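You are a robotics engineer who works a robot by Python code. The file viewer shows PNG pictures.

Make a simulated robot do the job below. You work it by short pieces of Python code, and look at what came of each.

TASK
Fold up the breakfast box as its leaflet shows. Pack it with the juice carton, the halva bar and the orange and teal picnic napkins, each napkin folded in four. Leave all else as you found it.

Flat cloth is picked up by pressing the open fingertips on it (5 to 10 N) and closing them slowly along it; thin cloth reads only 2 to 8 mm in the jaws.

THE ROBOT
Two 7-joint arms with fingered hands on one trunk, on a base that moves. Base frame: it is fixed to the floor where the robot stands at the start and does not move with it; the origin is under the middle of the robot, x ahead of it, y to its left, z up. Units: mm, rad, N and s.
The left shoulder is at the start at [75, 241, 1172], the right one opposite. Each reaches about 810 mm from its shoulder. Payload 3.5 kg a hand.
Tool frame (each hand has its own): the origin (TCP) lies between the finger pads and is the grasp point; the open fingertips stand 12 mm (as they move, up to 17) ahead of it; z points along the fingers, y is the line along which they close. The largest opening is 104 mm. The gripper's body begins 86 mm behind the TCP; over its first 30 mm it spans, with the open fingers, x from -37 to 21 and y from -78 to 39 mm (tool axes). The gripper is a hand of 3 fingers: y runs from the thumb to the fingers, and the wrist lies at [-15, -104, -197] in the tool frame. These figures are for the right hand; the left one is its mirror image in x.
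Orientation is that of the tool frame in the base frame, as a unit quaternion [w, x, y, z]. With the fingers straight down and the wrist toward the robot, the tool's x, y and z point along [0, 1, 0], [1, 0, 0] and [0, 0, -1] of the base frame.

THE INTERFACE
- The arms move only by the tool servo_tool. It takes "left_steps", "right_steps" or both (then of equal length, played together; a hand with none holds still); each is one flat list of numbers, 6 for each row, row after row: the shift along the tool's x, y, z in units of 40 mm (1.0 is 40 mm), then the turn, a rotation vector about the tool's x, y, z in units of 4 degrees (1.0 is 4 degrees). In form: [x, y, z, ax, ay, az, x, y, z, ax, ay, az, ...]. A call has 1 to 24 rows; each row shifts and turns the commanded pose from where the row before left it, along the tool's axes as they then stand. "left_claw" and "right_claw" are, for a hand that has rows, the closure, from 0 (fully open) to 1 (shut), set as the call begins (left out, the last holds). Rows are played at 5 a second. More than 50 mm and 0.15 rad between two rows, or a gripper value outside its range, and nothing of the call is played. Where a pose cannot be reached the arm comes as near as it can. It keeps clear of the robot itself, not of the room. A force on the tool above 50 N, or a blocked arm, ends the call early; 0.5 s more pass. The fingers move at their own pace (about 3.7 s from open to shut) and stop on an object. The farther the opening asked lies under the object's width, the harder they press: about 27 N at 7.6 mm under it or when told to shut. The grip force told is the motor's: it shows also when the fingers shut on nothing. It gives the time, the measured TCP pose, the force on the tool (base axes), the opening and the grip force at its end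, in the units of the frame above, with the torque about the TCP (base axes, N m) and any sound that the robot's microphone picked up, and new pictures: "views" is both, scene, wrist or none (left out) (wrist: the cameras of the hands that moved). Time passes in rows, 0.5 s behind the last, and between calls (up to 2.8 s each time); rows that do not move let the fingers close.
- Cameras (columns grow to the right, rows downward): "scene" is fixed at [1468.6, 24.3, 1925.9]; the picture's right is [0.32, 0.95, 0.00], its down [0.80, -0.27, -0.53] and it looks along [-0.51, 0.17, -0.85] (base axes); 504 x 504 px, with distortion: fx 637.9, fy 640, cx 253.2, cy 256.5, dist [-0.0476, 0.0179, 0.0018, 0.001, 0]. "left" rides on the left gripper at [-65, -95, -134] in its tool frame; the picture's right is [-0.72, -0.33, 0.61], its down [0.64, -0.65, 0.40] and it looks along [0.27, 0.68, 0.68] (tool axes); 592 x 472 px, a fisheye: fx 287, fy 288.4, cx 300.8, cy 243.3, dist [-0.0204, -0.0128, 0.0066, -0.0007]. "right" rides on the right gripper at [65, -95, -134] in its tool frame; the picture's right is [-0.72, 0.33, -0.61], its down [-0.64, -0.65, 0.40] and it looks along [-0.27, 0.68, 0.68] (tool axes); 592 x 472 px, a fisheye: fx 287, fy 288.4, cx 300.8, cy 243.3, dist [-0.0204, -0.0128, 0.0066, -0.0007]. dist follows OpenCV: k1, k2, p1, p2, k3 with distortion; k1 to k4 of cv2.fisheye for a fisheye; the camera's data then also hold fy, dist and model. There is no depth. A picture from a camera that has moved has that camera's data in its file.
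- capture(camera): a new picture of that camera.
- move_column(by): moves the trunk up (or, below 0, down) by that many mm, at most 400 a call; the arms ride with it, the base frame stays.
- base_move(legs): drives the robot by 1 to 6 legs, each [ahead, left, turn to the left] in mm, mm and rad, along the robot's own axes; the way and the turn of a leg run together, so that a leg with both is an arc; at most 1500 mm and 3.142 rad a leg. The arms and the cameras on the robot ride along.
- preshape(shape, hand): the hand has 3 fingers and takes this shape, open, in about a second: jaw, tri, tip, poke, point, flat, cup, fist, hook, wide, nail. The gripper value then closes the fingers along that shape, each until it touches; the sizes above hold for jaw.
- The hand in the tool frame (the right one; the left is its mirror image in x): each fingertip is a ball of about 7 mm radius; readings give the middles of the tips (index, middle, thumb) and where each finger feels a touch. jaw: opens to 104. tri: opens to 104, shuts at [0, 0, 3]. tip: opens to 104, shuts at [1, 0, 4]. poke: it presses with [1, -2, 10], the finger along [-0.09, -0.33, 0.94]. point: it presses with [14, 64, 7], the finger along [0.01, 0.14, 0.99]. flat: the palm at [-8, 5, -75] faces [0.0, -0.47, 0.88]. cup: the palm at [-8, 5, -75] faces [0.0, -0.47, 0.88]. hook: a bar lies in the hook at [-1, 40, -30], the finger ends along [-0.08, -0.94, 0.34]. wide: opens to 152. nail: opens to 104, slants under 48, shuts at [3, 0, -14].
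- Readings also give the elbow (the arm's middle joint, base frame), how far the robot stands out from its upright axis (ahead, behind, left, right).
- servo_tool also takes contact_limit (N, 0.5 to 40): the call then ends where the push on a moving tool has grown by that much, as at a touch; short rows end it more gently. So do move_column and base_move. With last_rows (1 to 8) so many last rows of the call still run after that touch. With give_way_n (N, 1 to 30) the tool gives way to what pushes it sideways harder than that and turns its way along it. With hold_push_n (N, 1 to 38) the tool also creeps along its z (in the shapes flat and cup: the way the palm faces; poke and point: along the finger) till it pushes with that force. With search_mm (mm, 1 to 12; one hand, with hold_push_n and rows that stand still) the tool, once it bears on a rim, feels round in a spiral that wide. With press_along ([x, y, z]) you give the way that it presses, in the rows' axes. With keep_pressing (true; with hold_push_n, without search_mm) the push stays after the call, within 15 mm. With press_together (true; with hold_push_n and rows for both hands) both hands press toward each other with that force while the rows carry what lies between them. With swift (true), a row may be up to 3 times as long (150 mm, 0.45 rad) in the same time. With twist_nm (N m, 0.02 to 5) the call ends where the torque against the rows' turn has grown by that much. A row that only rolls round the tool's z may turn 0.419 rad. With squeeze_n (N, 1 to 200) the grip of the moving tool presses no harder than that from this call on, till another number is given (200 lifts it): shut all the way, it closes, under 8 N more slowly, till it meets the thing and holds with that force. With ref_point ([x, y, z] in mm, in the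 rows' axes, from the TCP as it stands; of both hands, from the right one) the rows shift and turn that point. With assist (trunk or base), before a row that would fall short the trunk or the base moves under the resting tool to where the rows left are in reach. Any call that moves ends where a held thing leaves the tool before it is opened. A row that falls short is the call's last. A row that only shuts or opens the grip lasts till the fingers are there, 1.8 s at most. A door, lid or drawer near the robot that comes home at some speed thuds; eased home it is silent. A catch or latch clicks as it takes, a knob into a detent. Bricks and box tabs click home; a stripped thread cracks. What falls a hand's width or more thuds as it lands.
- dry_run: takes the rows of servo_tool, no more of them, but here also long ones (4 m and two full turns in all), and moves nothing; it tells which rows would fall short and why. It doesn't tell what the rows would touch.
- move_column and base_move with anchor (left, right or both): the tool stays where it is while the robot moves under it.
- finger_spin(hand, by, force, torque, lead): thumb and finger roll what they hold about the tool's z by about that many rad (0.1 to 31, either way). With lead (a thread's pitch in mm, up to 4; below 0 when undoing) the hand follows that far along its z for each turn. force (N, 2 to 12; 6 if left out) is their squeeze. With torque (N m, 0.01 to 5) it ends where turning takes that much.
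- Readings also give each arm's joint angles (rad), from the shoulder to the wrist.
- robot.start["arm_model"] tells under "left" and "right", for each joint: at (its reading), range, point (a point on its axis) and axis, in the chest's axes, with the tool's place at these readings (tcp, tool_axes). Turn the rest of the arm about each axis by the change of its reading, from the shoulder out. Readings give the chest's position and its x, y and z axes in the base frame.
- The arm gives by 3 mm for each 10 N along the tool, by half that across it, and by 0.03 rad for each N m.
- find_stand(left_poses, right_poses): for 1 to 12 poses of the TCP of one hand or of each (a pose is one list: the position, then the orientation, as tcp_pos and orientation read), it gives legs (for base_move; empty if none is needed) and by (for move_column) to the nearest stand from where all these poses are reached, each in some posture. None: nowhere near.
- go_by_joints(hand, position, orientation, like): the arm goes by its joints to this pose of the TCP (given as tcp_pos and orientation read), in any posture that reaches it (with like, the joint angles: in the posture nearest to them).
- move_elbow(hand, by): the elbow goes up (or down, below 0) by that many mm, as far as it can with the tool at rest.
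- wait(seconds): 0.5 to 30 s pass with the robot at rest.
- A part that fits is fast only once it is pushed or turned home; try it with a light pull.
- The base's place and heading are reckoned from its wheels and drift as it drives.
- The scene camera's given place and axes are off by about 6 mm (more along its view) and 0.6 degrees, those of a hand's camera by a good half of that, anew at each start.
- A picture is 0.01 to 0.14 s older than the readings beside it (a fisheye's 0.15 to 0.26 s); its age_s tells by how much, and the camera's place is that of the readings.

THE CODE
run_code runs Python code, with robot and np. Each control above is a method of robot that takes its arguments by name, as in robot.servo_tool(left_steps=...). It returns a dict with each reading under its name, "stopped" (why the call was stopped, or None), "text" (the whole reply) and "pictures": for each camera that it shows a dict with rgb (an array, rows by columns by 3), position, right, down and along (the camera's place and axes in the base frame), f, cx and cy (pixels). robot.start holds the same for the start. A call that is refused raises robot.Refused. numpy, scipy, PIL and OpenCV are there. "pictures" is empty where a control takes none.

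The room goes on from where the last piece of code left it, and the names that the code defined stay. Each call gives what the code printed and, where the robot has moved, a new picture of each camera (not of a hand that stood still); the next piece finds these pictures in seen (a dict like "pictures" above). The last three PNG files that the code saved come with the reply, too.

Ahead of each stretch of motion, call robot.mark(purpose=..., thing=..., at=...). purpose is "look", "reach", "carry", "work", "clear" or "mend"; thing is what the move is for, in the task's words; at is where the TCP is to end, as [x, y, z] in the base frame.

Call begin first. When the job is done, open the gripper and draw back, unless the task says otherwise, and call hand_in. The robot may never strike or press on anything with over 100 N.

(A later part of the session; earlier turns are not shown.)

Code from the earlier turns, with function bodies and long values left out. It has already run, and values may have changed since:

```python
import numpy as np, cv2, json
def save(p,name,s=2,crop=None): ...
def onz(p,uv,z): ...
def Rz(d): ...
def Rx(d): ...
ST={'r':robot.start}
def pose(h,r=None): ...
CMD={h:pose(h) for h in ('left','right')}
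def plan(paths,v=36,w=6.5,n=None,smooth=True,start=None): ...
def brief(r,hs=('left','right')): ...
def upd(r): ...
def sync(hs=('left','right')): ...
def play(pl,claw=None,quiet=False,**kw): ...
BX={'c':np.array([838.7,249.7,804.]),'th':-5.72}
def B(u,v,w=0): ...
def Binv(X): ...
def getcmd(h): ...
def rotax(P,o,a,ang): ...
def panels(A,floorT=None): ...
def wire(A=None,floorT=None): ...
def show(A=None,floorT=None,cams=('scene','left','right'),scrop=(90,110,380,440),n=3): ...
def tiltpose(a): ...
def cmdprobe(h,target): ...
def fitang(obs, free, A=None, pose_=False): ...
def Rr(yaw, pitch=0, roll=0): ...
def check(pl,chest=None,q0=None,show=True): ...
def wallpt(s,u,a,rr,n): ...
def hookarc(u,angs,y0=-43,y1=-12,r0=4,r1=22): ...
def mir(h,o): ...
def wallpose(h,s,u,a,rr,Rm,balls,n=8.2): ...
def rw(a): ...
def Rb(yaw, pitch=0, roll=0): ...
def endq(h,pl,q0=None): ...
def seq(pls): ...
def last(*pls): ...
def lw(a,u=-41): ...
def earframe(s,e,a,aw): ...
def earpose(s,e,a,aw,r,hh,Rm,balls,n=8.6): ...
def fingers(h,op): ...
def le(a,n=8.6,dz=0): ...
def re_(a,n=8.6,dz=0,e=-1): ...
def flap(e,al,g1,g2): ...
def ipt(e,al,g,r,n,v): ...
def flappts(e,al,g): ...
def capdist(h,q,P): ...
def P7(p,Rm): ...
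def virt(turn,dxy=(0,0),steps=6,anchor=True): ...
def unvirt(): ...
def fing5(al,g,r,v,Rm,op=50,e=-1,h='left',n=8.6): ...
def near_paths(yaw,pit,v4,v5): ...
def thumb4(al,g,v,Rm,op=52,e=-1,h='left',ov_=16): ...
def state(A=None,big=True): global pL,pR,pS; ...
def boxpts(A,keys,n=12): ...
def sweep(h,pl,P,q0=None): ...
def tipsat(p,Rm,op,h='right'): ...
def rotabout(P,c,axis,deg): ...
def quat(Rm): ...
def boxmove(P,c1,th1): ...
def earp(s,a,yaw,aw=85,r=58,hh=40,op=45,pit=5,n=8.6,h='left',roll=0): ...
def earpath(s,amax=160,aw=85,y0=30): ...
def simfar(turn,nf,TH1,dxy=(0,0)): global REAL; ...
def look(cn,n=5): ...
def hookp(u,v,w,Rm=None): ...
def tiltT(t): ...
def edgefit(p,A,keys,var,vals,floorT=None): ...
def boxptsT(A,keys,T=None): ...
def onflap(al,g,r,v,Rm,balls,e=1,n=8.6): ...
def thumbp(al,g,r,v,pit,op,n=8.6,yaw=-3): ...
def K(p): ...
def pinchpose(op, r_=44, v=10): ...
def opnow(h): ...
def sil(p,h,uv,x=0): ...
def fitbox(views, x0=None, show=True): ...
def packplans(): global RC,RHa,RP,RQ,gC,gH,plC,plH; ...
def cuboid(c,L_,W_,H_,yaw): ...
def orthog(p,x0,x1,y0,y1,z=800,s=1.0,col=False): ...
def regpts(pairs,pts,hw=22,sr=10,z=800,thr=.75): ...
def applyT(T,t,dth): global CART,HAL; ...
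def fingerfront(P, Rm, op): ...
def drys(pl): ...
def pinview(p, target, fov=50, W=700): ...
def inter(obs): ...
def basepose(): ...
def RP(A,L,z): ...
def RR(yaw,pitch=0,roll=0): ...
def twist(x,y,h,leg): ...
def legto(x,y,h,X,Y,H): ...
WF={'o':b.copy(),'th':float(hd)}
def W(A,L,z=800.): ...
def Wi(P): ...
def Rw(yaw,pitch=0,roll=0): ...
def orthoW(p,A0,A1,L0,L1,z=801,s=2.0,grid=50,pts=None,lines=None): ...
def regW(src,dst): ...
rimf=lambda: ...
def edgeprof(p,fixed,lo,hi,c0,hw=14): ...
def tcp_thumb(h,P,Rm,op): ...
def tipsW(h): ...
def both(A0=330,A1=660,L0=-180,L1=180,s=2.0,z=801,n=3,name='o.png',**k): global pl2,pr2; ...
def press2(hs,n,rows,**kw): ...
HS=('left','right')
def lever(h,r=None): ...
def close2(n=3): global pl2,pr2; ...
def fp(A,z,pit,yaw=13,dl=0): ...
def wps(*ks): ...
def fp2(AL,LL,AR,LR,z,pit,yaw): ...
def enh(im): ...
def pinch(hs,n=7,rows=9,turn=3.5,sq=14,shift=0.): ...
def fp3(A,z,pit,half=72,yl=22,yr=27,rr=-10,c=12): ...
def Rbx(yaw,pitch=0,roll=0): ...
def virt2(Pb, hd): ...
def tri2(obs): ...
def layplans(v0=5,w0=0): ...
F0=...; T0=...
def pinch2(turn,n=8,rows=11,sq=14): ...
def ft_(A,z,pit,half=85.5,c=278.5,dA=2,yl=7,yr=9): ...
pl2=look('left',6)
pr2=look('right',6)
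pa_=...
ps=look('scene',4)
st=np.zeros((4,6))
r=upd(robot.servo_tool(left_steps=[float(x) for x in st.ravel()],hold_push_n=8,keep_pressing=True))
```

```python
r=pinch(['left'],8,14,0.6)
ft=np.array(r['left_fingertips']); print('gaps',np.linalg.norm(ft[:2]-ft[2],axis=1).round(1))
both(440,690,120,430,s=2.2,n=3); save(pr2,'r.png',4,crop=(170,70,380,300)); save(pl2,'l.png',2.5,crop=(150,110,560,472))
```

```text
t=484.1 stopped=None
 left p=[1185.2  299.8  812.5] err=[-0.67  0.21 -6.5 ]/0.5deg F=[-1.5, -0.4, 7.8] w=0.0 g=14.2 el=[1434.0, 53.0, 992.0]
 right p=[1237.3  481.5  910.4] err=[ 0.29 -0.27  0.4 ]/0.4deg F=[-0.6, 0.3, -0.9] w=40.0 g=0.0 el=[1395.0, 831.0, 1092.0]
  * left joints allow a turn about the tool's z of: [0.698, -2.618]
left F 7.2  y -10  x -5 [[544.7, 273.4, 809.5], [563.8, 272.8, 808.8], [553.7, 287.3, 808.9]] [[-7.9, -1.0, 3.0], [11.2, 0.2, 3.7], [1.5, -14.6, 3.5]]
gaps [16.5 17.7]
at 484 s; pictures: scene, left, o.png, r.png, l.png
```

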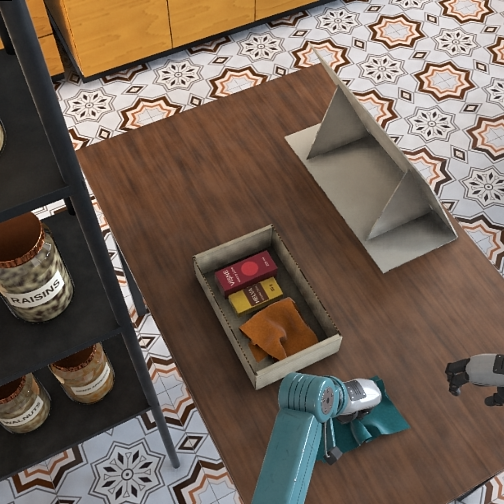

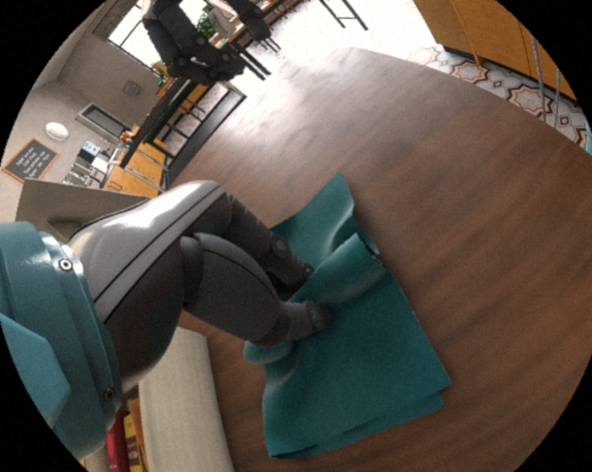

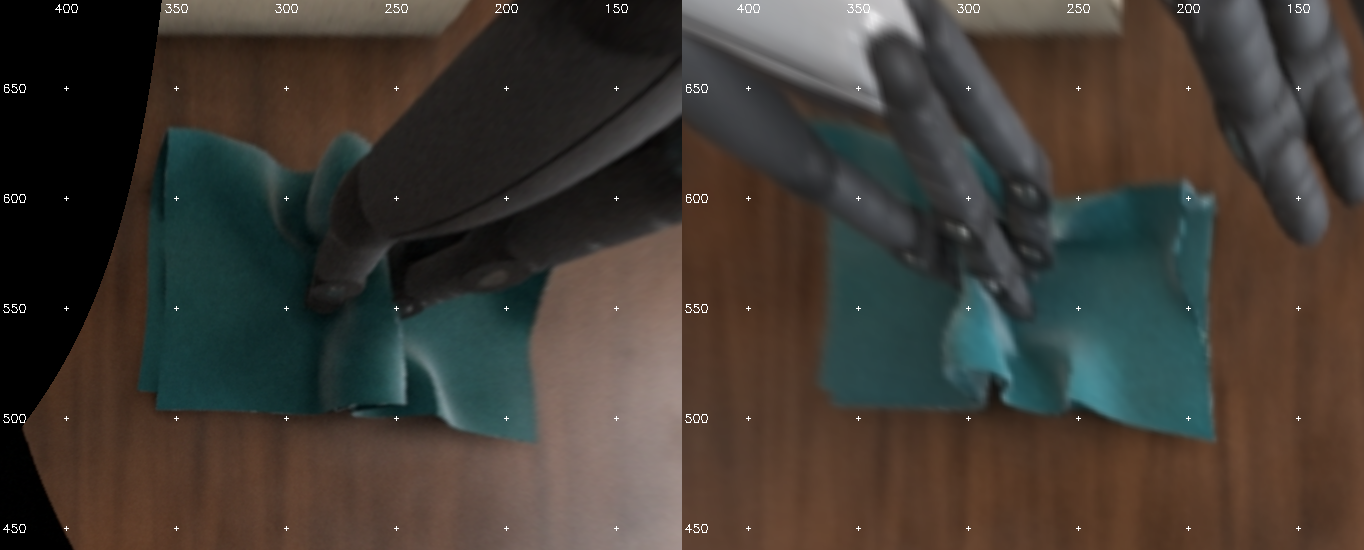

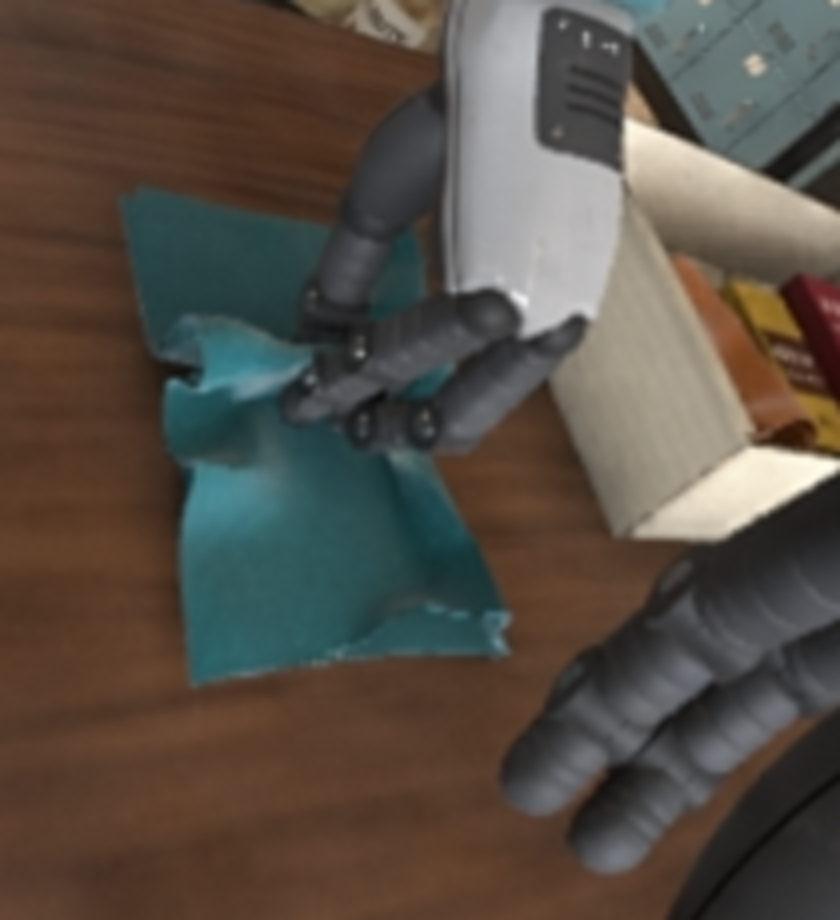

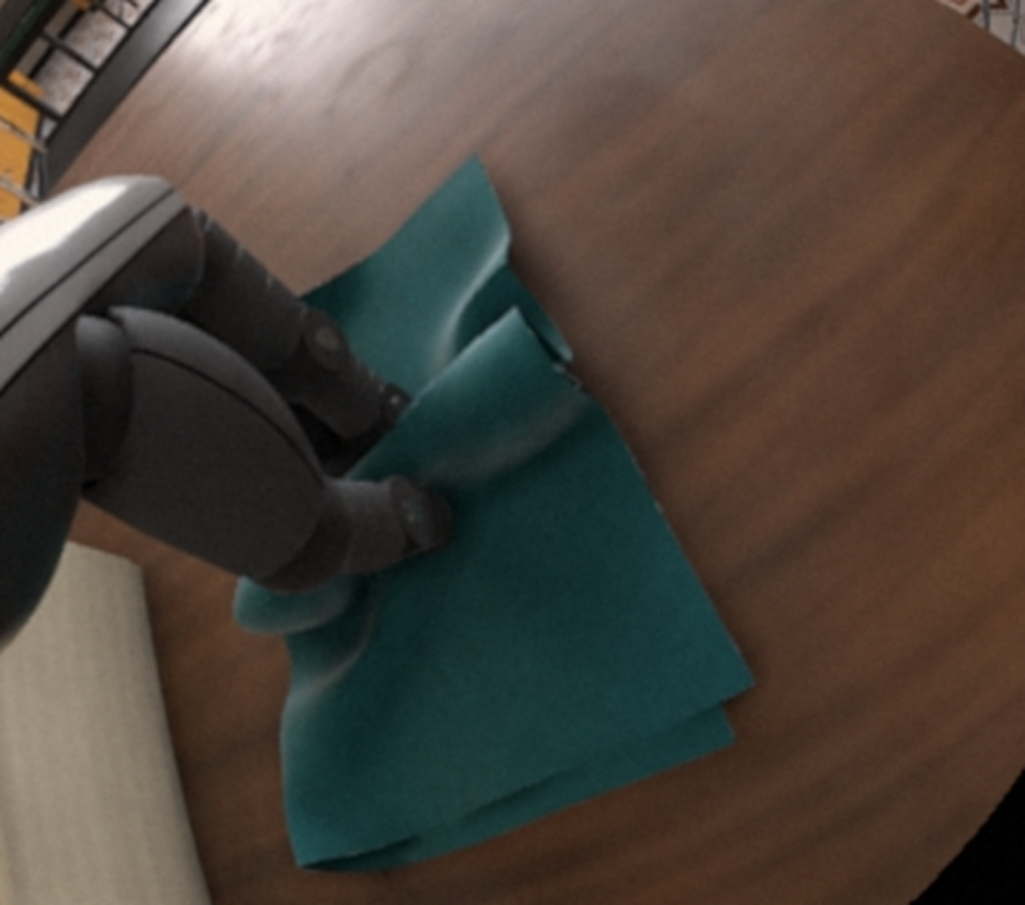

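```python
print(Wi(getcmd('left')))
c=Wi(CMD['left'][0])
pl_=plan({'left':[(W(c[0],c[1],870),Rw(-88,0)),(W(c[0],c[1],935),Rw(-88,0))]},v=18)
seq([pl_]); print(seq.good,len(pl_['left']))
if seq.good:
    robot.mark(purpose='work',thing='teal napkin',at=[float(x) for x in pl_['left'][-1][0]])
    r=play(pl_)
    ft=np.array(r['left_fingertips']); print('gaps',np.linalg.norm(ft[:2]-ft[2],axis=1).round(1))
    pl2=look('left',4); pr2=look('right',4); ps=look('scene',4)
    save(pr2,'r.png',4,crop=(150,20,380,280)); save(pl2,'l.png',3,crop=(180,150,480,472)); save(ps,'s.png',5,crop=(260,320,460,490))
```

```text
[551.63 273.43 808.08]
left n 9 err 0.0 {'stand': (295, 'hand', 8), 'shelf': (296, 'fore', 0), 'table': (124, 'wr', 0)} el [1407.99   41.28 1039.47] q [1.2, 0.25, -0.87, 1.43, 1.32, -1.44, -0.61] margin 0.56
 arms apart (72, 'fing', 'fing', 6)
True 9
t=486.4 stopped=None
 left p=[1185.4  299.5  935. ] err=[-0.91  0.27  0.  ]/0.2deg F=[-0.1, -0.1, -0.7] w=0.0 g=13.8 el=[1407.0, 43.0, 1039.0]
 right p=[1237.   481.4  910.2] err=[-0.01 -0.37  0.2 ]/0.4deg F=[-0.7, 0.2, -0.7] w=40.0 g=0.0 el=[1395.0, 831.0, 1092.0]
  * left joints allow a turn about the tool's z of: [1.047, -3.316]
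gaps [16.4 17.8]
at 487 s; pictures: scene, left, r.png, l.png, s.png
```

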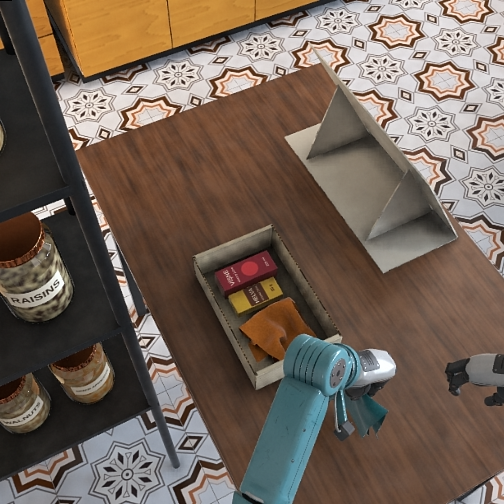

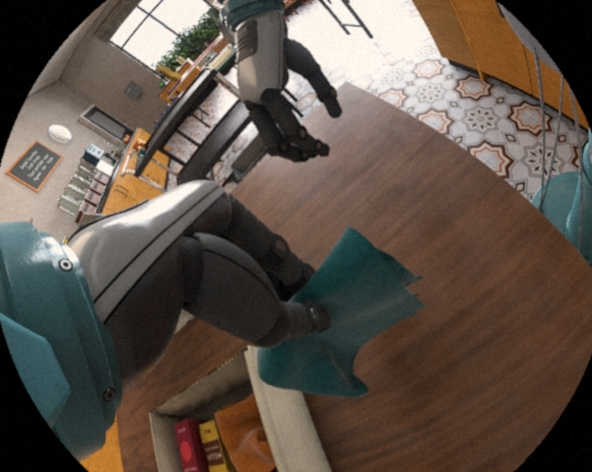

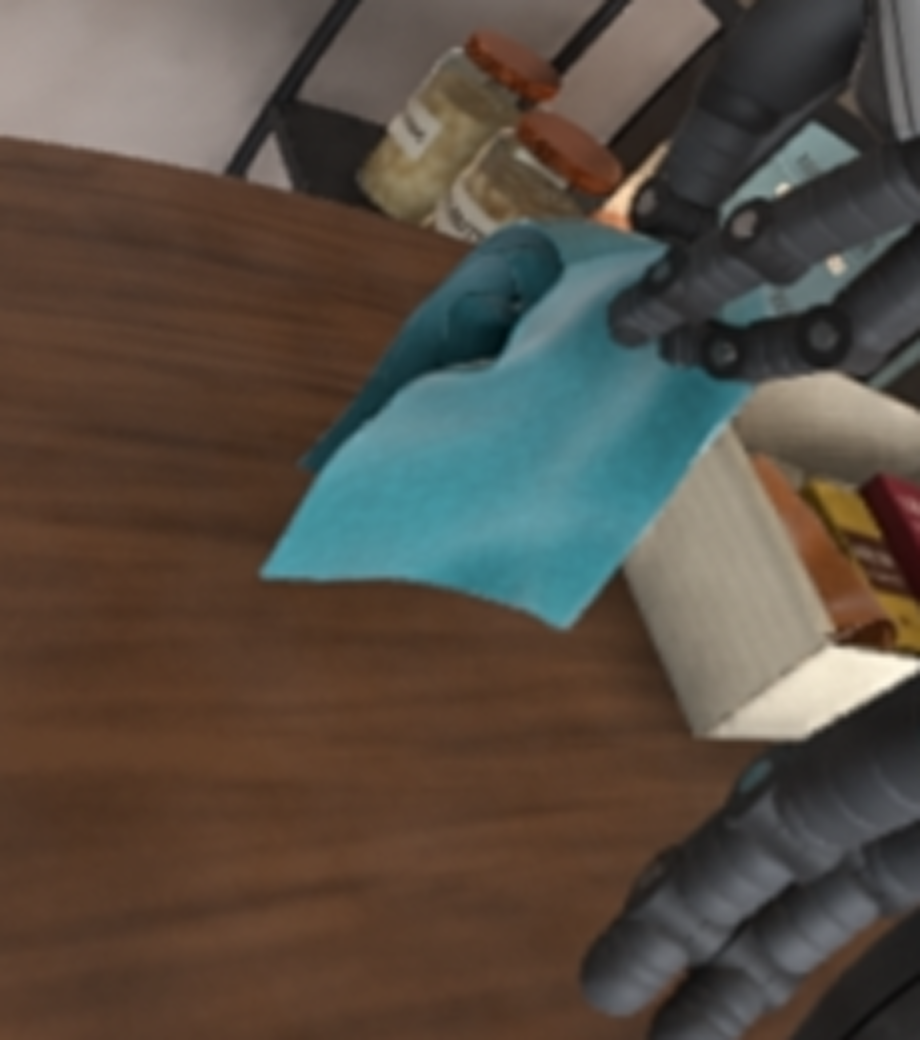

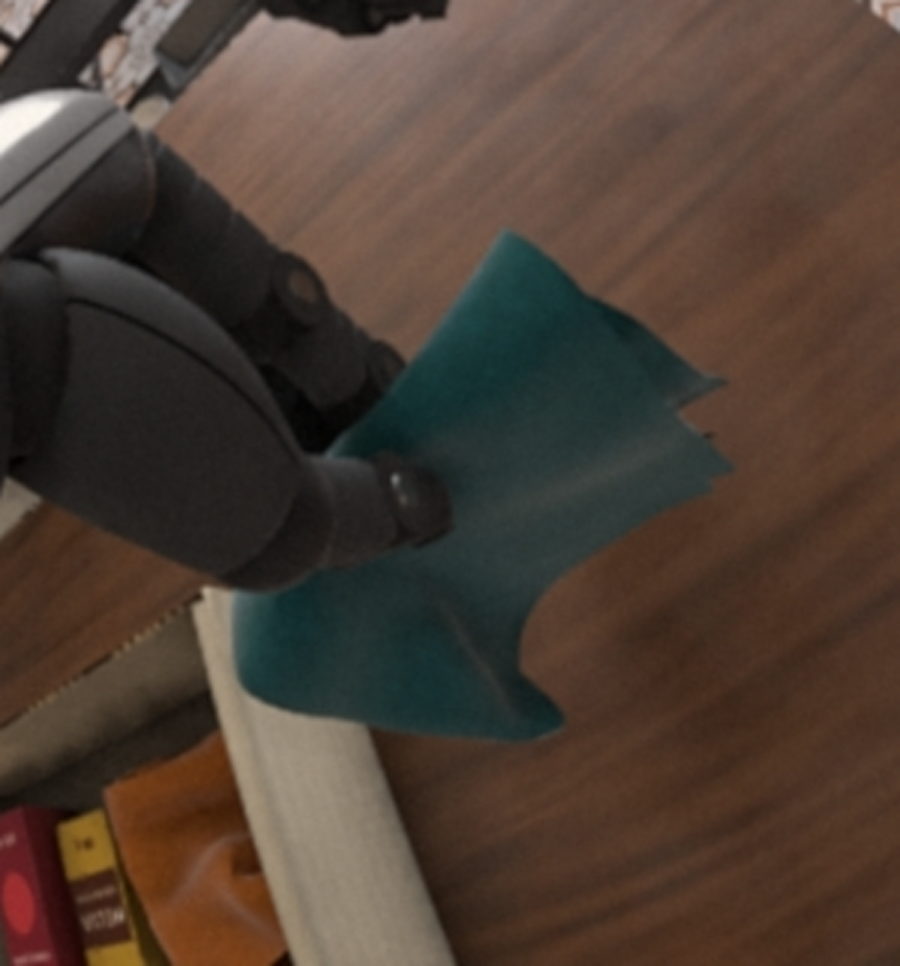

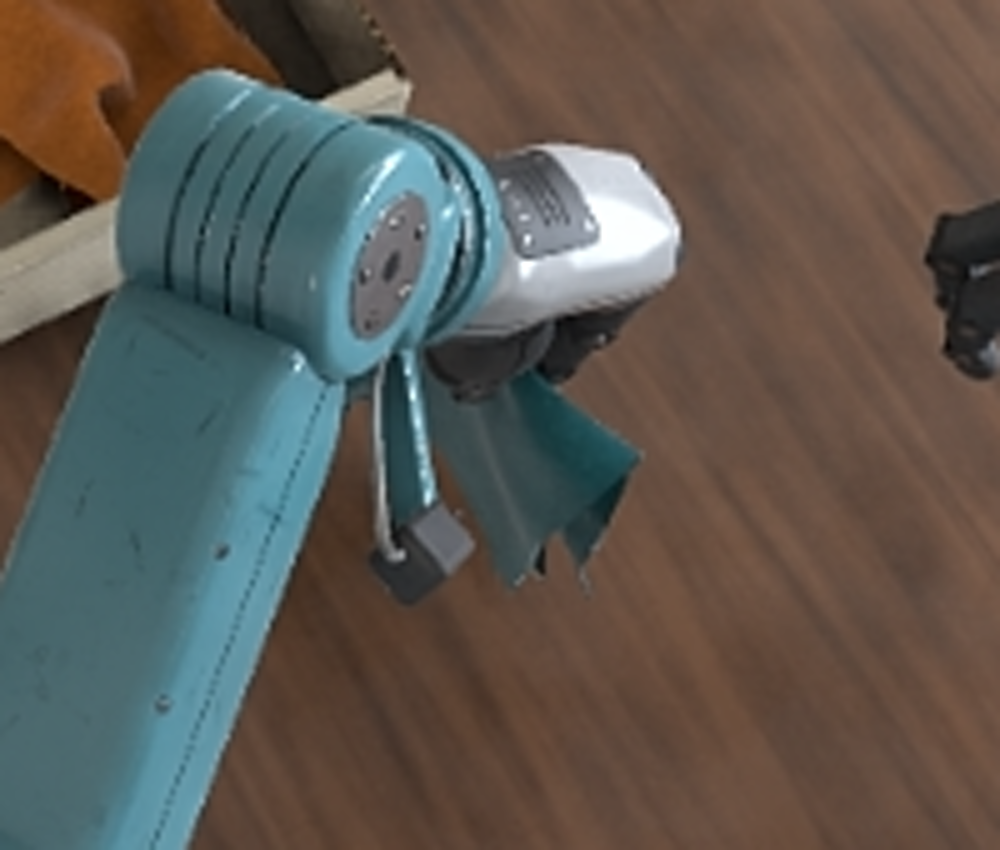

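```python
P_,Rm=pose('left',ST['r'])
for nm,obs in {'f-open':[(pr2,(215.5,163.8)),(pl2,(422.7,277)),(ps,(378,439.4))],'t-open':[(pr2,(225.5,136.5)),(pl2,(425,305.7)),(ps,(363,437.6))],
  'top-open':[(pr2,(283,76)),(pl2,(349,227)),(ps,(388,411.5))]}.items():
    X,e=tri2(obs); print(nm,Wi(X).round(),(Rm.T@(X-P_)).round(),e)
for z in (825,835,845):
    print(z,'f-spine',(Rm.T@(np.array(onz(pr2,(291.8,177),z)).reshape(-1)[-3:]-P_)).round(),'t-spine',(Rm.T@(np.array(onz(pl2,(368,390),z)).reshape(-1)[-3:]-P_)).round())
print(BX)
```

```text
f-open [492. 263. 831.] [-61.   9. 104.] [2.1, 1.7, 2.8]
t-open [503. 290. 845.] [-49. -18.  90.] [2.1, 1.1, 1.7]
top-open [500. 266. 951.] [-52.   6. -16.] [3.4, 2.9, 0.6]
825 f-spine [ 51.  19. 110.] t-spine [ 36. -46. 110.]
835 f-spine [ 39.  26. 100.] t-spine [ 32. -48. 100.]
845 f-spine [27. 33. 90.] t-spine [ 28. -50.  90.]
{'c': array([937.06, 206.5 , 802.8 ]), 'th': 9.913436076286306}
at 487 s; pictures: none, as the robot has not moved
```

```python
REAL=ST['r']; CMDreal={h:(CMD[h][0].copy(),CMD[h][1].copy()) for h in HS}; BX0={'c':BX['c'].copy(),'th':BX['th']}
def layplans(v0=0,w0=14):
    c=CMD['left'][0]; e=B(70,v0,185)
    pa=plan({'left':[((c*0.55+e*0.45)*[1,1,0]+[0,0,986],Rbx(-52,0)),(e,Rbx(0,0))]},v=30)
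    pb=plan({'left':[(B(78,v0,150+w0*.6),Rbx(0,0)),(B(100,v0,121+w0),Rbx(0,-3)),(B(114,v0,100+w0),Rbx(0,-6)),(B(101,v0,78+w0),Rbx(0,-8)),(B(70,v0,49+w0),Rbx(0,-11)),(B(42,v0,30+w0),Rbx(0,-13))]},v=13,start=last(pa))
    pc=plan({'left':[(B(34,v0,31+w0),Rbx(0,-8)),(B(18,v0,38+w0),Rbx(0,2)),(B(6,v0,44+w0),Rbx(0,8))]},n=7,start=last(pb))
    return pa,pb,pc
for (A_,L_,hd) in [(31,277,-0.6),(60,250,-10),(72,187,-21.5)]:
    virt2(W(A_,L_,0),WF['th']+hd); print('stand',A_,L_,hd); seq(layplans()); print(seq.good); unvirt()
```

```text
stand 31 277 -0.6
left n 16 err 0.0 {'stand': (241, 'fing', 6), 'shelf': (248, 'hand', 15), 'table': (185, 'up', 0)} el [1363.88  116.9  1124.82] q [1.51, -0.02, -0.91, 0.79, 0.54, -1.33, 0.64] margin 0.38
 arms apart (81, 'fing', 'fing', 0)
left n 17 err 29.6 {'stand': (242, 'cam', 11), 'shelf': (234, 'wr', 16), 'table': (166, 'wr', 16)} el [1368.21  165.61 1106.35] q [1.42, -0.19, -0.69, 0.26, 0.41, -0.96, 0.44] margin 0.21
 arms apart (154, 'cam', 'hand', 7)
left n 7 err 28.4 {'stand': (251, 'cam', 6), 'shelf': (234, 'wr', 0), 'table': (158, 'cam', 6)} el [1370.46  170.96 1099.33] q [1.41, -0.19, -0.94, 0.23, 0.39, -0.66, 0.64] margin 0.20
 arms apart (166, 'cam', 'fing', 6)
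False
stand 60 250 -10
left n 17 err 0.0 {'stand': (181, 'fing', 6), 'shelf': (248, 'hand', 16), 'table': (183, 'up', 0)} el [1319.84   72.57 1072.46] q [1.3, 0.39, -0.79, 1.4, 0.53, -1.59, 0.77] margin 0.41
 arms apart (82, 'fing', 'fing', 0)
left n 17 err 0.0 {'stand': (221, 'cam', 16), 'shelf': (228, 'wr', 16), 'table': (164, 'wr', 16)} el [1307.42  134.89 1067.  ] q [1.3, 0.18, -0.83, 0.7, 0.6, -1.26, 0.54] margin 0.40
 arms apart (233, 'cam', 'hand', 7)
left n 7 err 0.0 {'stand': (223, 'cam', 0), 'shelf': (228, 'wr', 0), 'table': (159, 'cam', 6)} el [1329.17   99.61 1033.33] q [1.17, 0.31, -0.89, 1.03, 0.34, -1.07, 0.79] margin 0.60
 arms apart (251, 'cam', 'fing', 6)
True
stand 72 187 -21.5
left n 19 err 0.0 {'stand': (124, 'fing', 9), 'shelf': (248, 'hand', 18), 'table': (180, 'up', 1)} el [1307.38   64.43 1061.68] q [1.03, 0.88, -0.55, 1.78, 0.69, -1.65, 0.8] margin 0.36
 arms apart (82, 'fing', 'fing', 0)
left n 17 err 0.0 {'stand': (221, 'cam', 16), 'shelf': (228, 'wr', 16), 'table': (164, 'wr', 16)} el [1295.58  105.65 1029.21] q [0.99, 0.72, -0.64, 1.29, 0.7, -1.41, 0.63] margin 0.37
 arms apart (371, 'up', 'up', 16)
left n 7 err 0.0 {'stand': (223, 'cam', 0), 'shelf': (228, 'wr', 0), 'table': (159, 'up', 6)} el [1320.61   84.8  1014.88] q [0.85, 0.78, -0.63, 1.48, 0.42, -1.15, 0.82] margin 0.62
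 arms apart (371, 'up', 'up', 6)
True
at 487 s; pictures: none, as the robot has not moved
```

```python
virt2(W(68,260,0),WF['th']-9); seq(layplans()); print(seq.good); ok=seq.good; unvirt()
x,y,h=ST['r']['robot x, y, heading']; T_=W(68,260,0)
leg=legto(x,y,h,T_[0],T_[1],np.radians(WF['th']-9)); print(leg)
if ok:
    b,h0=basepose(); tgt=T_+Rz(WF['th']-9-h0)@(CMD['left'][0]-b)
    robot.mark(purpose='carry',thing='teal napkin',at=[float(v) for v in tgt])
    r=upd(robot.base_move(legs=[leg])); brief(r); sync(list(HS))
    for h in HS: print(h,Wi(getcmd(h)))
    print(Wi(basepose()[0]),basepose()[1]-WF['th'])
    ft=np.array(r['left_fingertips']); print('gaps',np.linalg.norm(ft[:2]-ft[2],axis=1).round(1))
```

```text
left n 17 err 0.0 {'stand': (187, 'fing', 6), 'shelf': (248, 'hand', 16), 'table': (183, 'up', 0)} el [1315.56   66.97 1072.16] q [1.3, 0.35, -0.81, 1.4, 0.52, -1.61, 0.79] margin 0.40
 arms apart (82, 'fing', 'fing', 0)
left n 17 err 0.0 {'stand': (221, 'cam', 16), 'shelf': (228, 'wr', 16), 'table': (164, 'wr', 16)} el [1305.29  127.44 1065.75] q [1.3, 0.15, -0.85, 0.72, 0.59, -1.27, 0.57] margin 0.38
 arms apart (213, 'cam', 'hand', 7)
left n 7 err 0.0 {'stand': (223, 'cam', 0), 'shelf': (228, 'wr', 0), 'table': (159, 'cam', 6)} el [1325.98   92.86 1032.75] q [1.18, 0.27, -0.91, 1.03, 0.32, -1.08, 0.82] margin 0.57
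 arms apart (230, 'cam', 'fing', 6)
True
[38.30729608244364, -14.612884483000297, -0.14797256915045098]
t=488.3 stopped=None
 left p=[1139.6  385.1  934.7] err=[-46.71  85.87  -0.3 ]/8.3deg F=[-0.7, -0.6, -0.5] w=0.0 g=14.2 el=[1322.0, 99.0, 1038.0]
 right p=[1216.4  557.9  909.9] err=[-20.61  76.13  -0.1 ]/8.7deg F=[-0.6, 0.5, -0.5] w=40.0 g=0.1 el=[1423.0, 881.0, 1092.0]
left [583.03 181.65 935.14]
right [478.07  24.62 909.82]
[ 73.27 259.28   0.  ] -8.800594766285059
gaps [16.4 17.8]
at 490 s; pictures: scene, right, left
```

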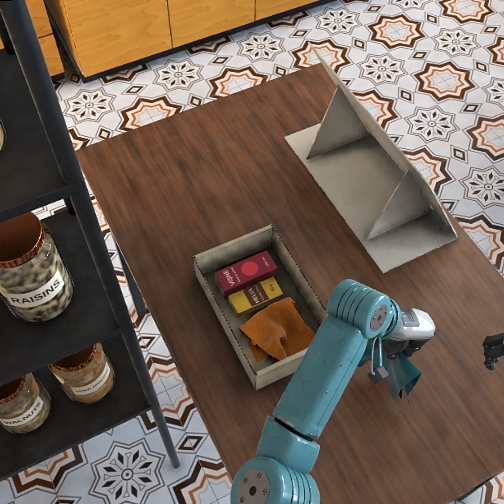

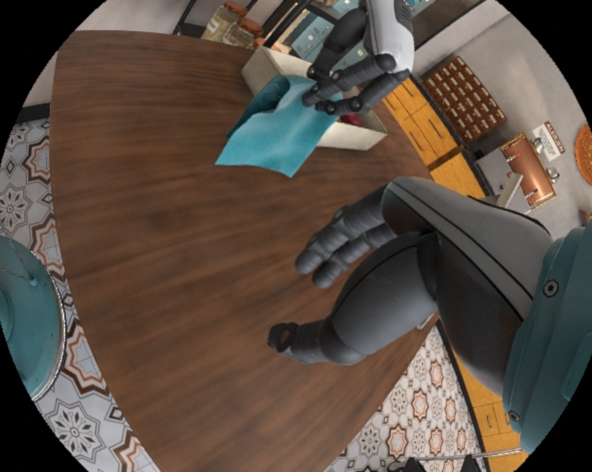

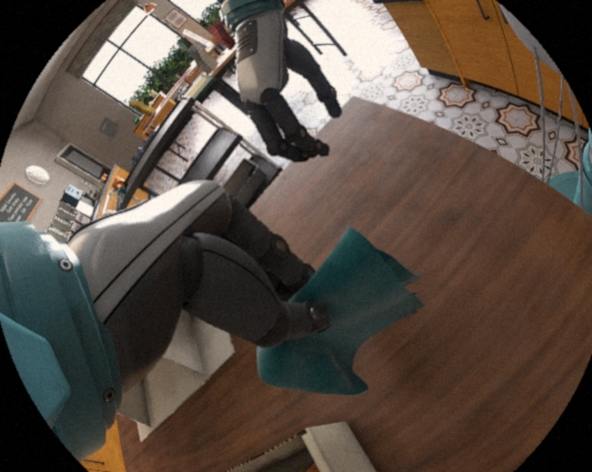

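```python
e=B(70,0,187)
pa=plan({'left':[(W(602,203,974),Rbx(-82,0)),(W(668,265,993),Rbx(-42,0)),(e,Rbx(0,0))]},v=26)
seq([pa]); print(seq.good, drys(pa)['text'][:200])
low=np.array([[-61,9,104],[-49,-18,92],[45,22,106],[34,-48,104]])
for P_,Rm in pa['left']:
    q=np.array([Binv(P_+Rm@x) for x in low]); print(Wi(P_).round(),[(round(a[0]),round(a[1]),round(a[2])) for a in q])
```

```text
left n 17 err 0.0 {'stand': (192, 'fing', 5), 'shelf': (248, 'hand', 16), 'table': (185, 'up', 0)} el [1315.28   66.57 1074.19] q [1.31, 0.35, -0.82, 1.4, 0.53, -1.61, 0.79] margin 0.40
 arms apart (84, 'fing', 'fing', 0)
True every row is in reach
left fingertips at the last pose, as now bent (base frame): [[1006.0, 227.0, 987.0], [1008.0, 207.0, 985.0], [1021.0, 220.0, 985.0]]
[586. 185. 943.] [(289, 141, 37), (275, 115, 49), (184, 162, 35), (190, 91, 37)]
[592. 193. 960.] [(282, 139, 53), (270, 112, 65), (176, 151, 51), (188, 81, 53)]
[601. 202. 973.] [(272, 137, 66), (263, 109, 78), (165, 136, 64), (185, 68, 66)]
[610. 212. 979.] [(260, 134, 72), (255, 105, 84), (154, 121, 70), (181, 56, 72)]
[620. 221. 983.] [(247, 130, 77), (245, 100, 89), (143, 106, 75), (177, 44, 77)]
[630. 231. 987.] [(234, 126, 80), (235, 96, 92), (133, 91, 78), (174, 33, 80)]
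[641. 241. 990.] [(219, 122, 83), (223, 92, 95), (122, 75, 81), (169, 22, 83)]
[652. 251. 992.] [(203, 117, 85), (211, 88, 97), (113, 60, 83), (165, 13, 85)]
[663. 261. 993.] [(187, 111, 86), (198, 84, 98), (103, 45, 84), (160, 4, 86)]
[674. 270. 993.] [(170, 105, 86), (183, 79, 98), (94, 31, 84), (155, -4, 86)]
[686. 280. 993.] [(152, 99, 86), (169, 75, 98), (85, 16, 84), (150, -12, 86)]
[697. 289. 993.] [(135, 93, 86), (154, 70, 98), (77, 3, 84), (144, -18, 86)]
[708. 297. 992.] [(117, 86, 86), (138, 65, 98), (69, -10, 84), (139, -23, 86)]
[719. 306. 992.] [(99, 78, 85), (122, 60, 97), (62, -22, 83), (132, -27, 85)]
[731. 314. 991.] [(81, 70, 84), (106, 55, 96), (55, -33, 82), (126, -31, 84)]
[739. 320. 990.] [(67, 64, 83), (94, 51, 95), (50, -41, 81), (121, -33, 83)]
[743. 323. 990.] [(61, 61, 83), (88, 49, 95), (48, -45, 81), (118, -34, 83)]
at 490 s; pictures: scene
```

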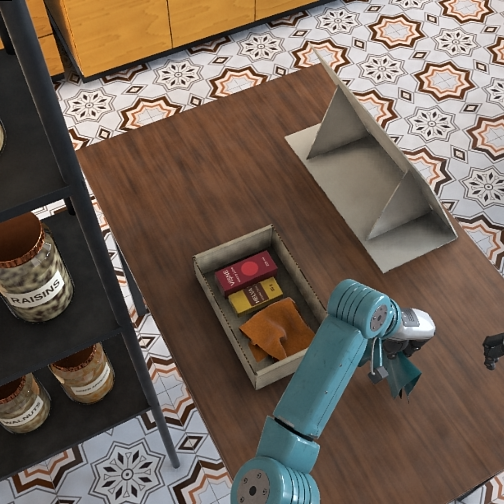

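```python
robot.mark(purpose='carry',thing='teal napkin',at=[float(v) for v in B(42,0,44)])
r=play(pa)
ft=np.array(r['left_fingertips']); print('gaps',np.linalg.norm(ft[:2]-ft[2],axis=1).round(1))
pl2=look('left',5); pr2=look('right',5); ps=look('scene',5)
x=fitbox([pl2]); print(BX)
save(pl2,'l.png',2.2); save(pr2,'r.png',5,crop=(230,0,430,180)); save(ps,'s.png',5,crop=(180,215,380,400))
```

```text
t=493.9 stopped=None
 left p=[1005.7  218.7  989.1] err=[-0.32  0.15 -0.7 ]/0.3deg F=[0.6, 0.5, -0.2] w=0.0 g=14.2 el=[1316.0, 69.0, 1070.0]
 right p=[1216.3  557.5  910.2] err=[-0.75  0.64  0.38]/0.0deg F=[-0.3, 0.6, -0.9] w=40.0 g=0.0 el=[1423.0, 881.0, 1092.0]
  * left joints allow a turn about the tool's z of: [1.571, -1.222]
gaps [16.2 18.6]
box [935.5 211.5   9.5] 32.8
{'c': array([937.06, 206.5 , 802.8 ]), 'th': 9.913436076286306}
at 494 s; pictures: scene, left, l.png, r.png, s.png
```

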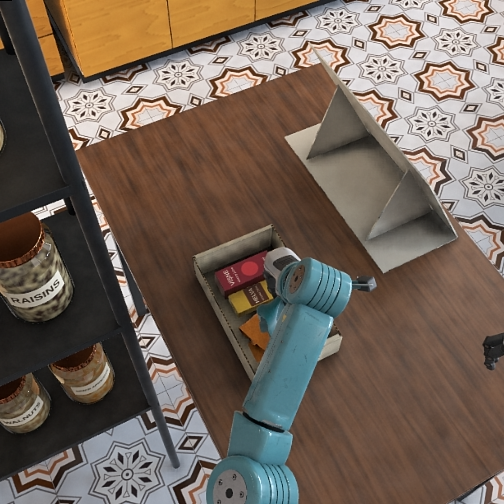

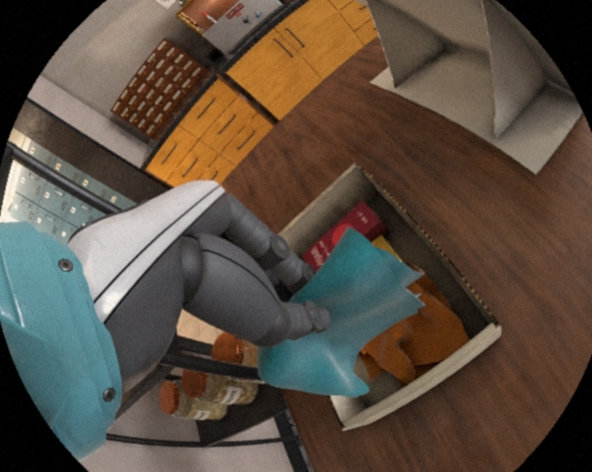

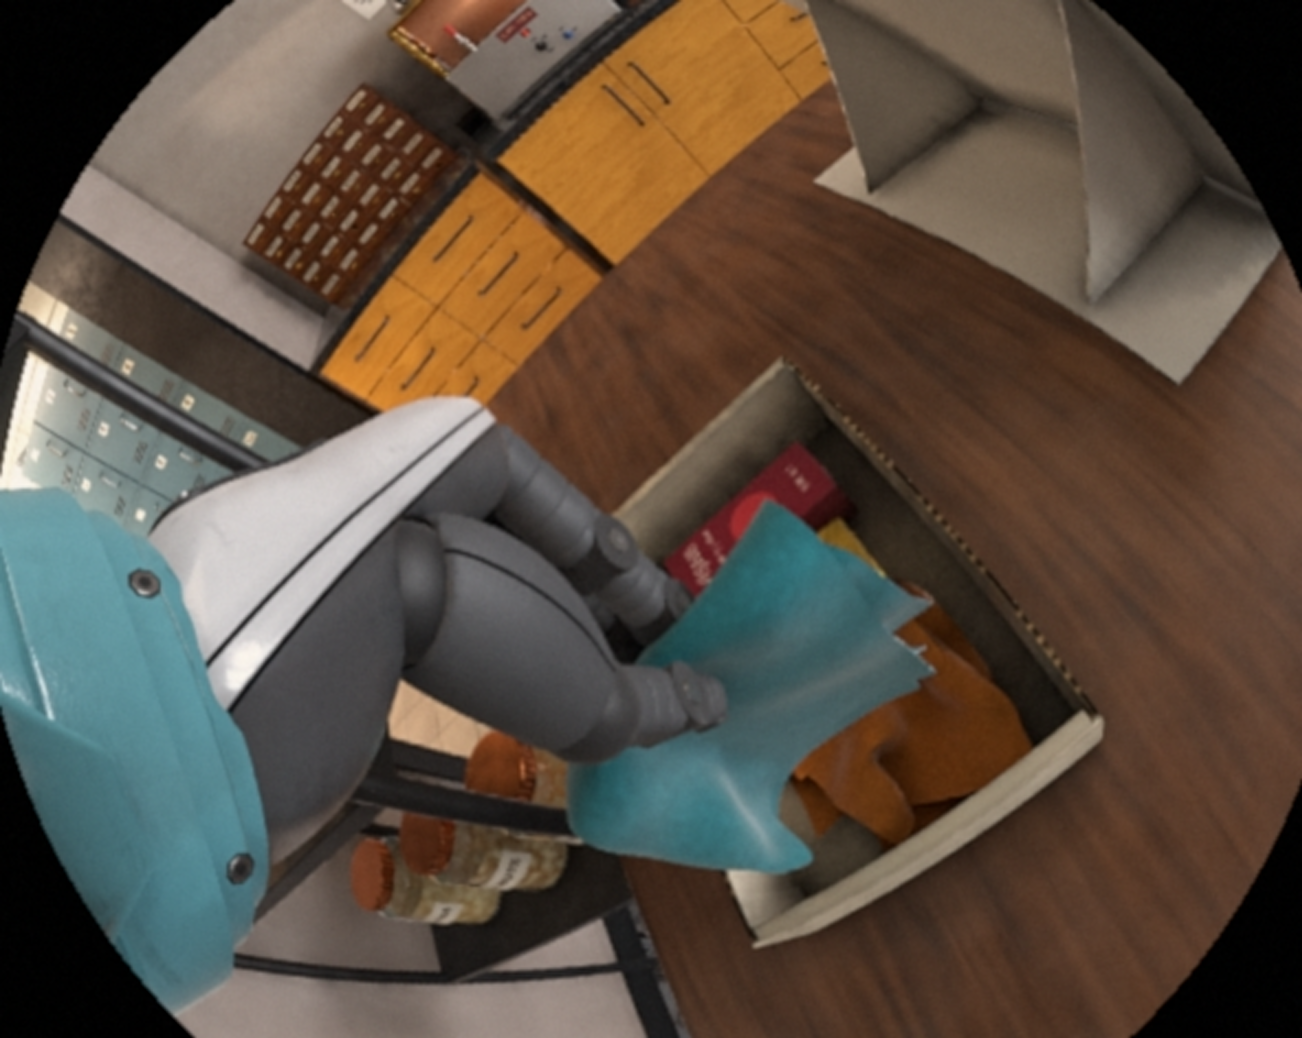

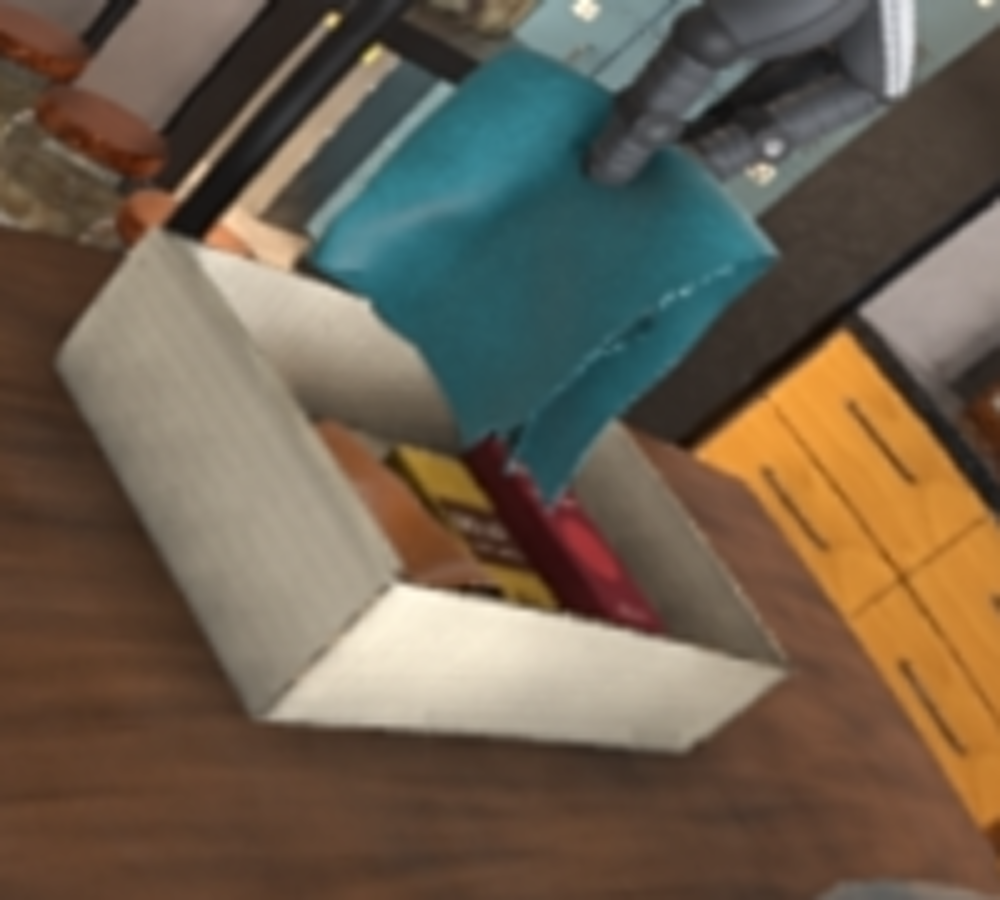

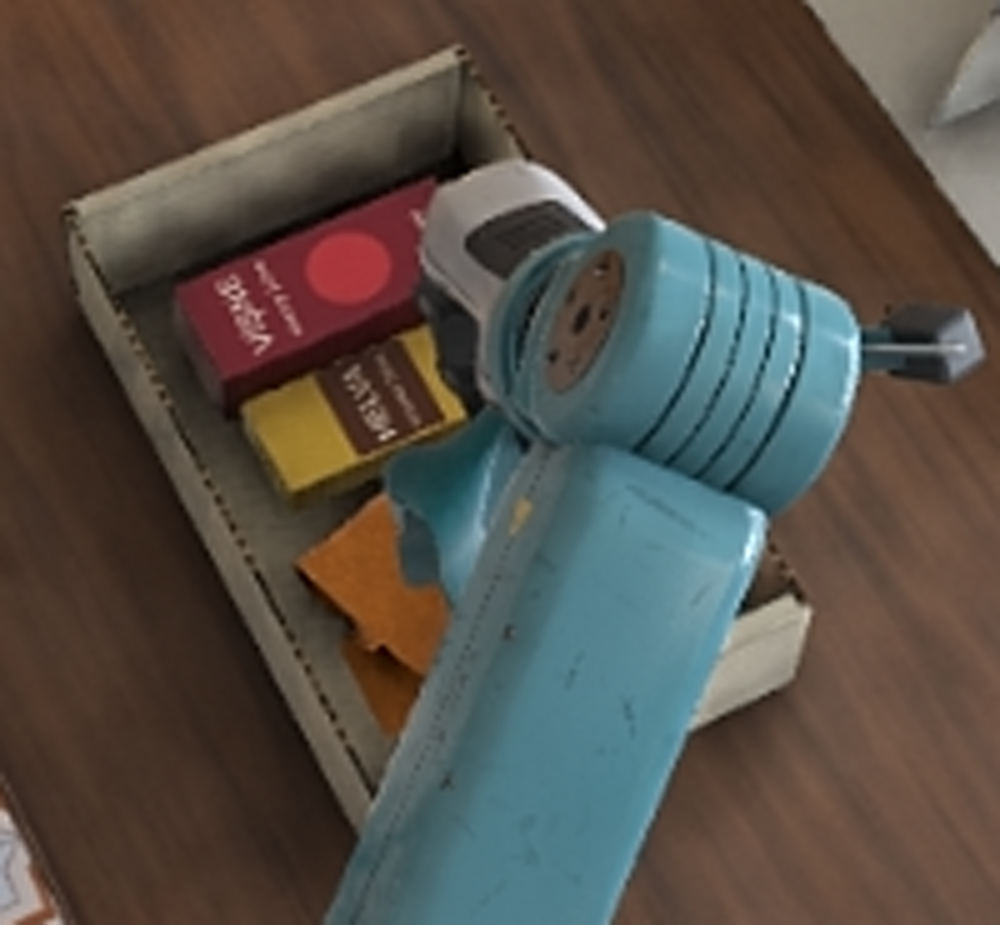

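```python
BX['c']=np.array([x[0],x[1],802.8]); BX['th']=float(x[2])
P_,Rm=pose('left',ST['r']); print('tcp',Binv(P_).round())
for nm,obs in {'t-spine':[(pr2,(290.6,53)),(pl2,(367.3,390))],'f-open':[(pr2,(340,102)),(pl2,(424,272.7))],'t-open':[(pr2,(322.5,89.5)),(pl2,(424.5,305))],
  'top-spine':[(pr2,(334,9)),(pl2,(260,363)),(ps,(258,309))],'top-open':[(pr2,(385,51)),(pl2,(349,228))]}.items():
    X,e_=tri2(obs); print(nm,Binv(X).round(),(Rm.T@(X-P_)).round(),e_)
v0=0; w0=13
pb=plan({'left':[(B(76,v0,160),Rbx(0,0)),(B(98,v0,122+w0),Rbx(0,-3)),(B(112,v0,101+w0),Rbx(0,-6)),(B(100,v0,80+w0),Rbx(0,-8)),(B(70,v0,51+w0),Rbx(0,-11)),(B(40,v0,31+w0),Rbx(0,-13))]},v=12)
seq([pb]); print(seq.good,len(pb['left']),drys(pb)['text'][:200])
for P_,Rm in pb['left']:
    print(Binv(P_).round(),'thumb back',[Binv(P_+Rm@np.array(q)).round().tolist() for q in ([0,-24,3],[0,-40,-30],[0,-55,-60])])
```

```text
tcp [ 70.  -5. 186.]
t-spine [120. -35.  91.] [ 31. -50.  95.] [0.4, 0.4]
f-open [60. 61. 86.] [-66.  10. 101.] [0.3, 0.3]
t-open [86. 42. 85.] [-47. -16. 101.] [3.3, 3.3]
top-spine [ 86. -61. 189.] [ 57. -15.  -2.] [4.6, 6.1, 5.6]
top-open [ 60.  45. 199.] [-50.  10. -12.] [0.6, 0.6]
left n 18 err 0.0 {'stand': (217, 'cam', 17), 'shelf': (231, 'wr', 17), 'table': (164, 'wr', 17)} el [1303.16  136.71 1070.58] q [1.32, 0.11, -0.83, 0.65, 0.57, -1.25, 0.54] margin 0.38
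 arms apart (209, 'cam', 'hand', 8)
True 18 every row is in reach
left fingertips at the last pose, as now bent (base frame): [[975.0, 227.0, 844.0], [977.0, 207.0, 843.0], [990.0, 220.0, 847.0]]
[ 71.  -4. 182.] thumb back [[95.0, -4.0, 179.0], [111.0, -4.0, 212.0], [126.0, -4.0, 242.0]]
[ 72.  -2. 173.] thumb back [[96.0, -2.0, 170.0], [112.0, -2.0, 203.0], [127.0, -2.0, 233.0]]
[ 75.  -0. 162.] thumb back [[99.0, -0.0, 159.0], [115.0, -0.0, 192.0], [130.0, -0.0, 222.0]]
[ 81.   0. 152.] thumb back [[105.0, 0.0, 149.0], [121.0, 0.0, 182.0], [135.0, 0.0, 213.0]]
[ 89.   0. 144.] thumb back [[113.0, 0.0, 142.0], [128.0, 0.0, 175.0], [142.0, 0.0, 206.0]]
[ 97.   0. 136.] thumb back [[121.0, 0.0, 134.0], [136.0, 0.0, 168.0], [149.0, 0.0, 199.0]]
[105.   0. 127.] thumb back [[129.0, 0.0, 126.0], [143.0, 0.0, 160.0], [155.0, -0.0, 191.0]]
[111.   0. 117.] thumb back [[136.0, 0.0, 117.0], [148.0, 0.0, 151.0], [160.0, 0.0, 182.0]]
[110.   0. 106.] thumb back [[134.0, 0.0, 106.0], [146.0, 0.0, 141.0], [157.0, 0.0, 172.0]]
[103.   0.  97.] thumb back [[127.0, 0.0, 97.0], [139.0, 0.0, 132.0], [149.0, 0.0, 164.0]]
[96. -0. 88.] thumb back [[120.0, -0.0, 88.0], [131.0, -0.0, 123.0], [141.0, -0.0, 155.0]]
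[88.  0. 79.] thumb back [[112.0, 0.0, 80.0], [122.0, 0.0, 115.0], [132.0, -0.0, 147.0]]
[79.  0. 71.] thumb back [[103.0, 0.0, 73.0], [113.0, 0.0, 108.0], [122.0, -0.0, 140.0]]
[70. -0. 64.] thumb back [[94.0, -0.0, 66.0], [104.0, -0.0, 101.0], [113.0, -0.0, 133.0]]
[61. -0. 57.] thumb back [[85.0, 0.0, 59.0], [94.0, -0.0, 94.0], [102.0, -0.0, 127.0]]
[51.  0. 51.] thumb back [[75.0, 0.0, 53.0], [84.0, 0.0, 88.0], [92.0, -0.0, 121.0]]
[44. -0. 46.] thumb back [[68.0, -0.0, 48.0], [76.0, -0.0, 84.0], [84.0, -0.0, 117.0]]
[40.  0. 44.] thumb back [[64.0, 0.0, 46.0], [72.0, -0.0, 82.0], [80.0, -0.0, 115.0]]
at 494 s; pictures: scene
```

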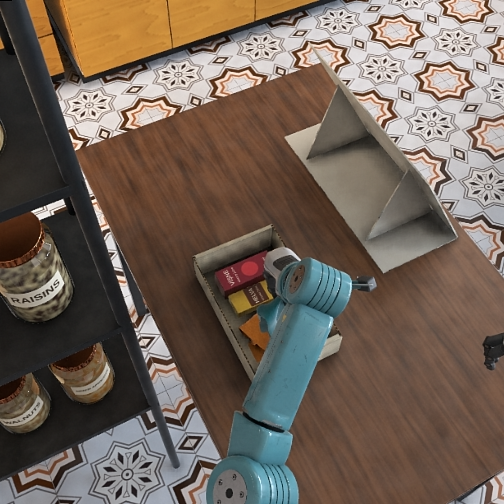

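```python
v0=-2
pb=plan({'left':[(B(69,v0,153),Rbx(0,0)),(B(92,v0,134),Rbx(0,-3)),(B(109,v0,114),Rbx(0,-6)),(B(96,v0,94),Rbx(0,-8)),(B(65,v0,66),Rbx(0,-11)),(B(34,v0,45),Rbx(0,-13))]},v=12)
seq([pb]); print(seq.good,len(pb['left']))
if seq.good:
    r=play(pb)
    ft=np.array(r['left_fingertips']); print('gaps',np.linalg.norm(ft[:2]-ft[2],axis=1).round(1))
    pl2=look('left',5); ps=look('scene',5)
    save(pl2,'l.png',3,crop=(200,110,592,472)); save(ps,'s.png',5,crop=(180,215,380,400))
```

```text
left n 18 err 0.0 {'stand': (216, 'cam', 17), 'shelf': (228, 'wr', 17), 'table': (165, 'wr', 17)} el [1299.94  144.01 1078.98] q [1.35, 0.09, -0.82, 0.57, 0.58, -1.22, 0.51] margin 0.39
 arms apart (212, 'cam', 'hand', 8)
True 18
t=498.4 stopped=None
 left p=[968.6 215.7 847.5] err=[-0.72  0.51 -0.3 ]/0.4deg F=[0.1, -0.6, -0.4] w=0.0 g=13.2 el=[1299.0, 146.0, 1080.0]
 right p=[1216.4  557.5  910.2] err=[-0.65  0.64  0.38]/0.0deg F=[-0.3, 0.3, -0.9] w=40.0 g=0.0 el=[1423.0, 881.0, 1092.0]
  * left joints allow a turn about the tool's z of: [0.524, -0.175]
gaps [16.2 18.6]
at 499 s; pictures: scene, left, l.png, s.png
```

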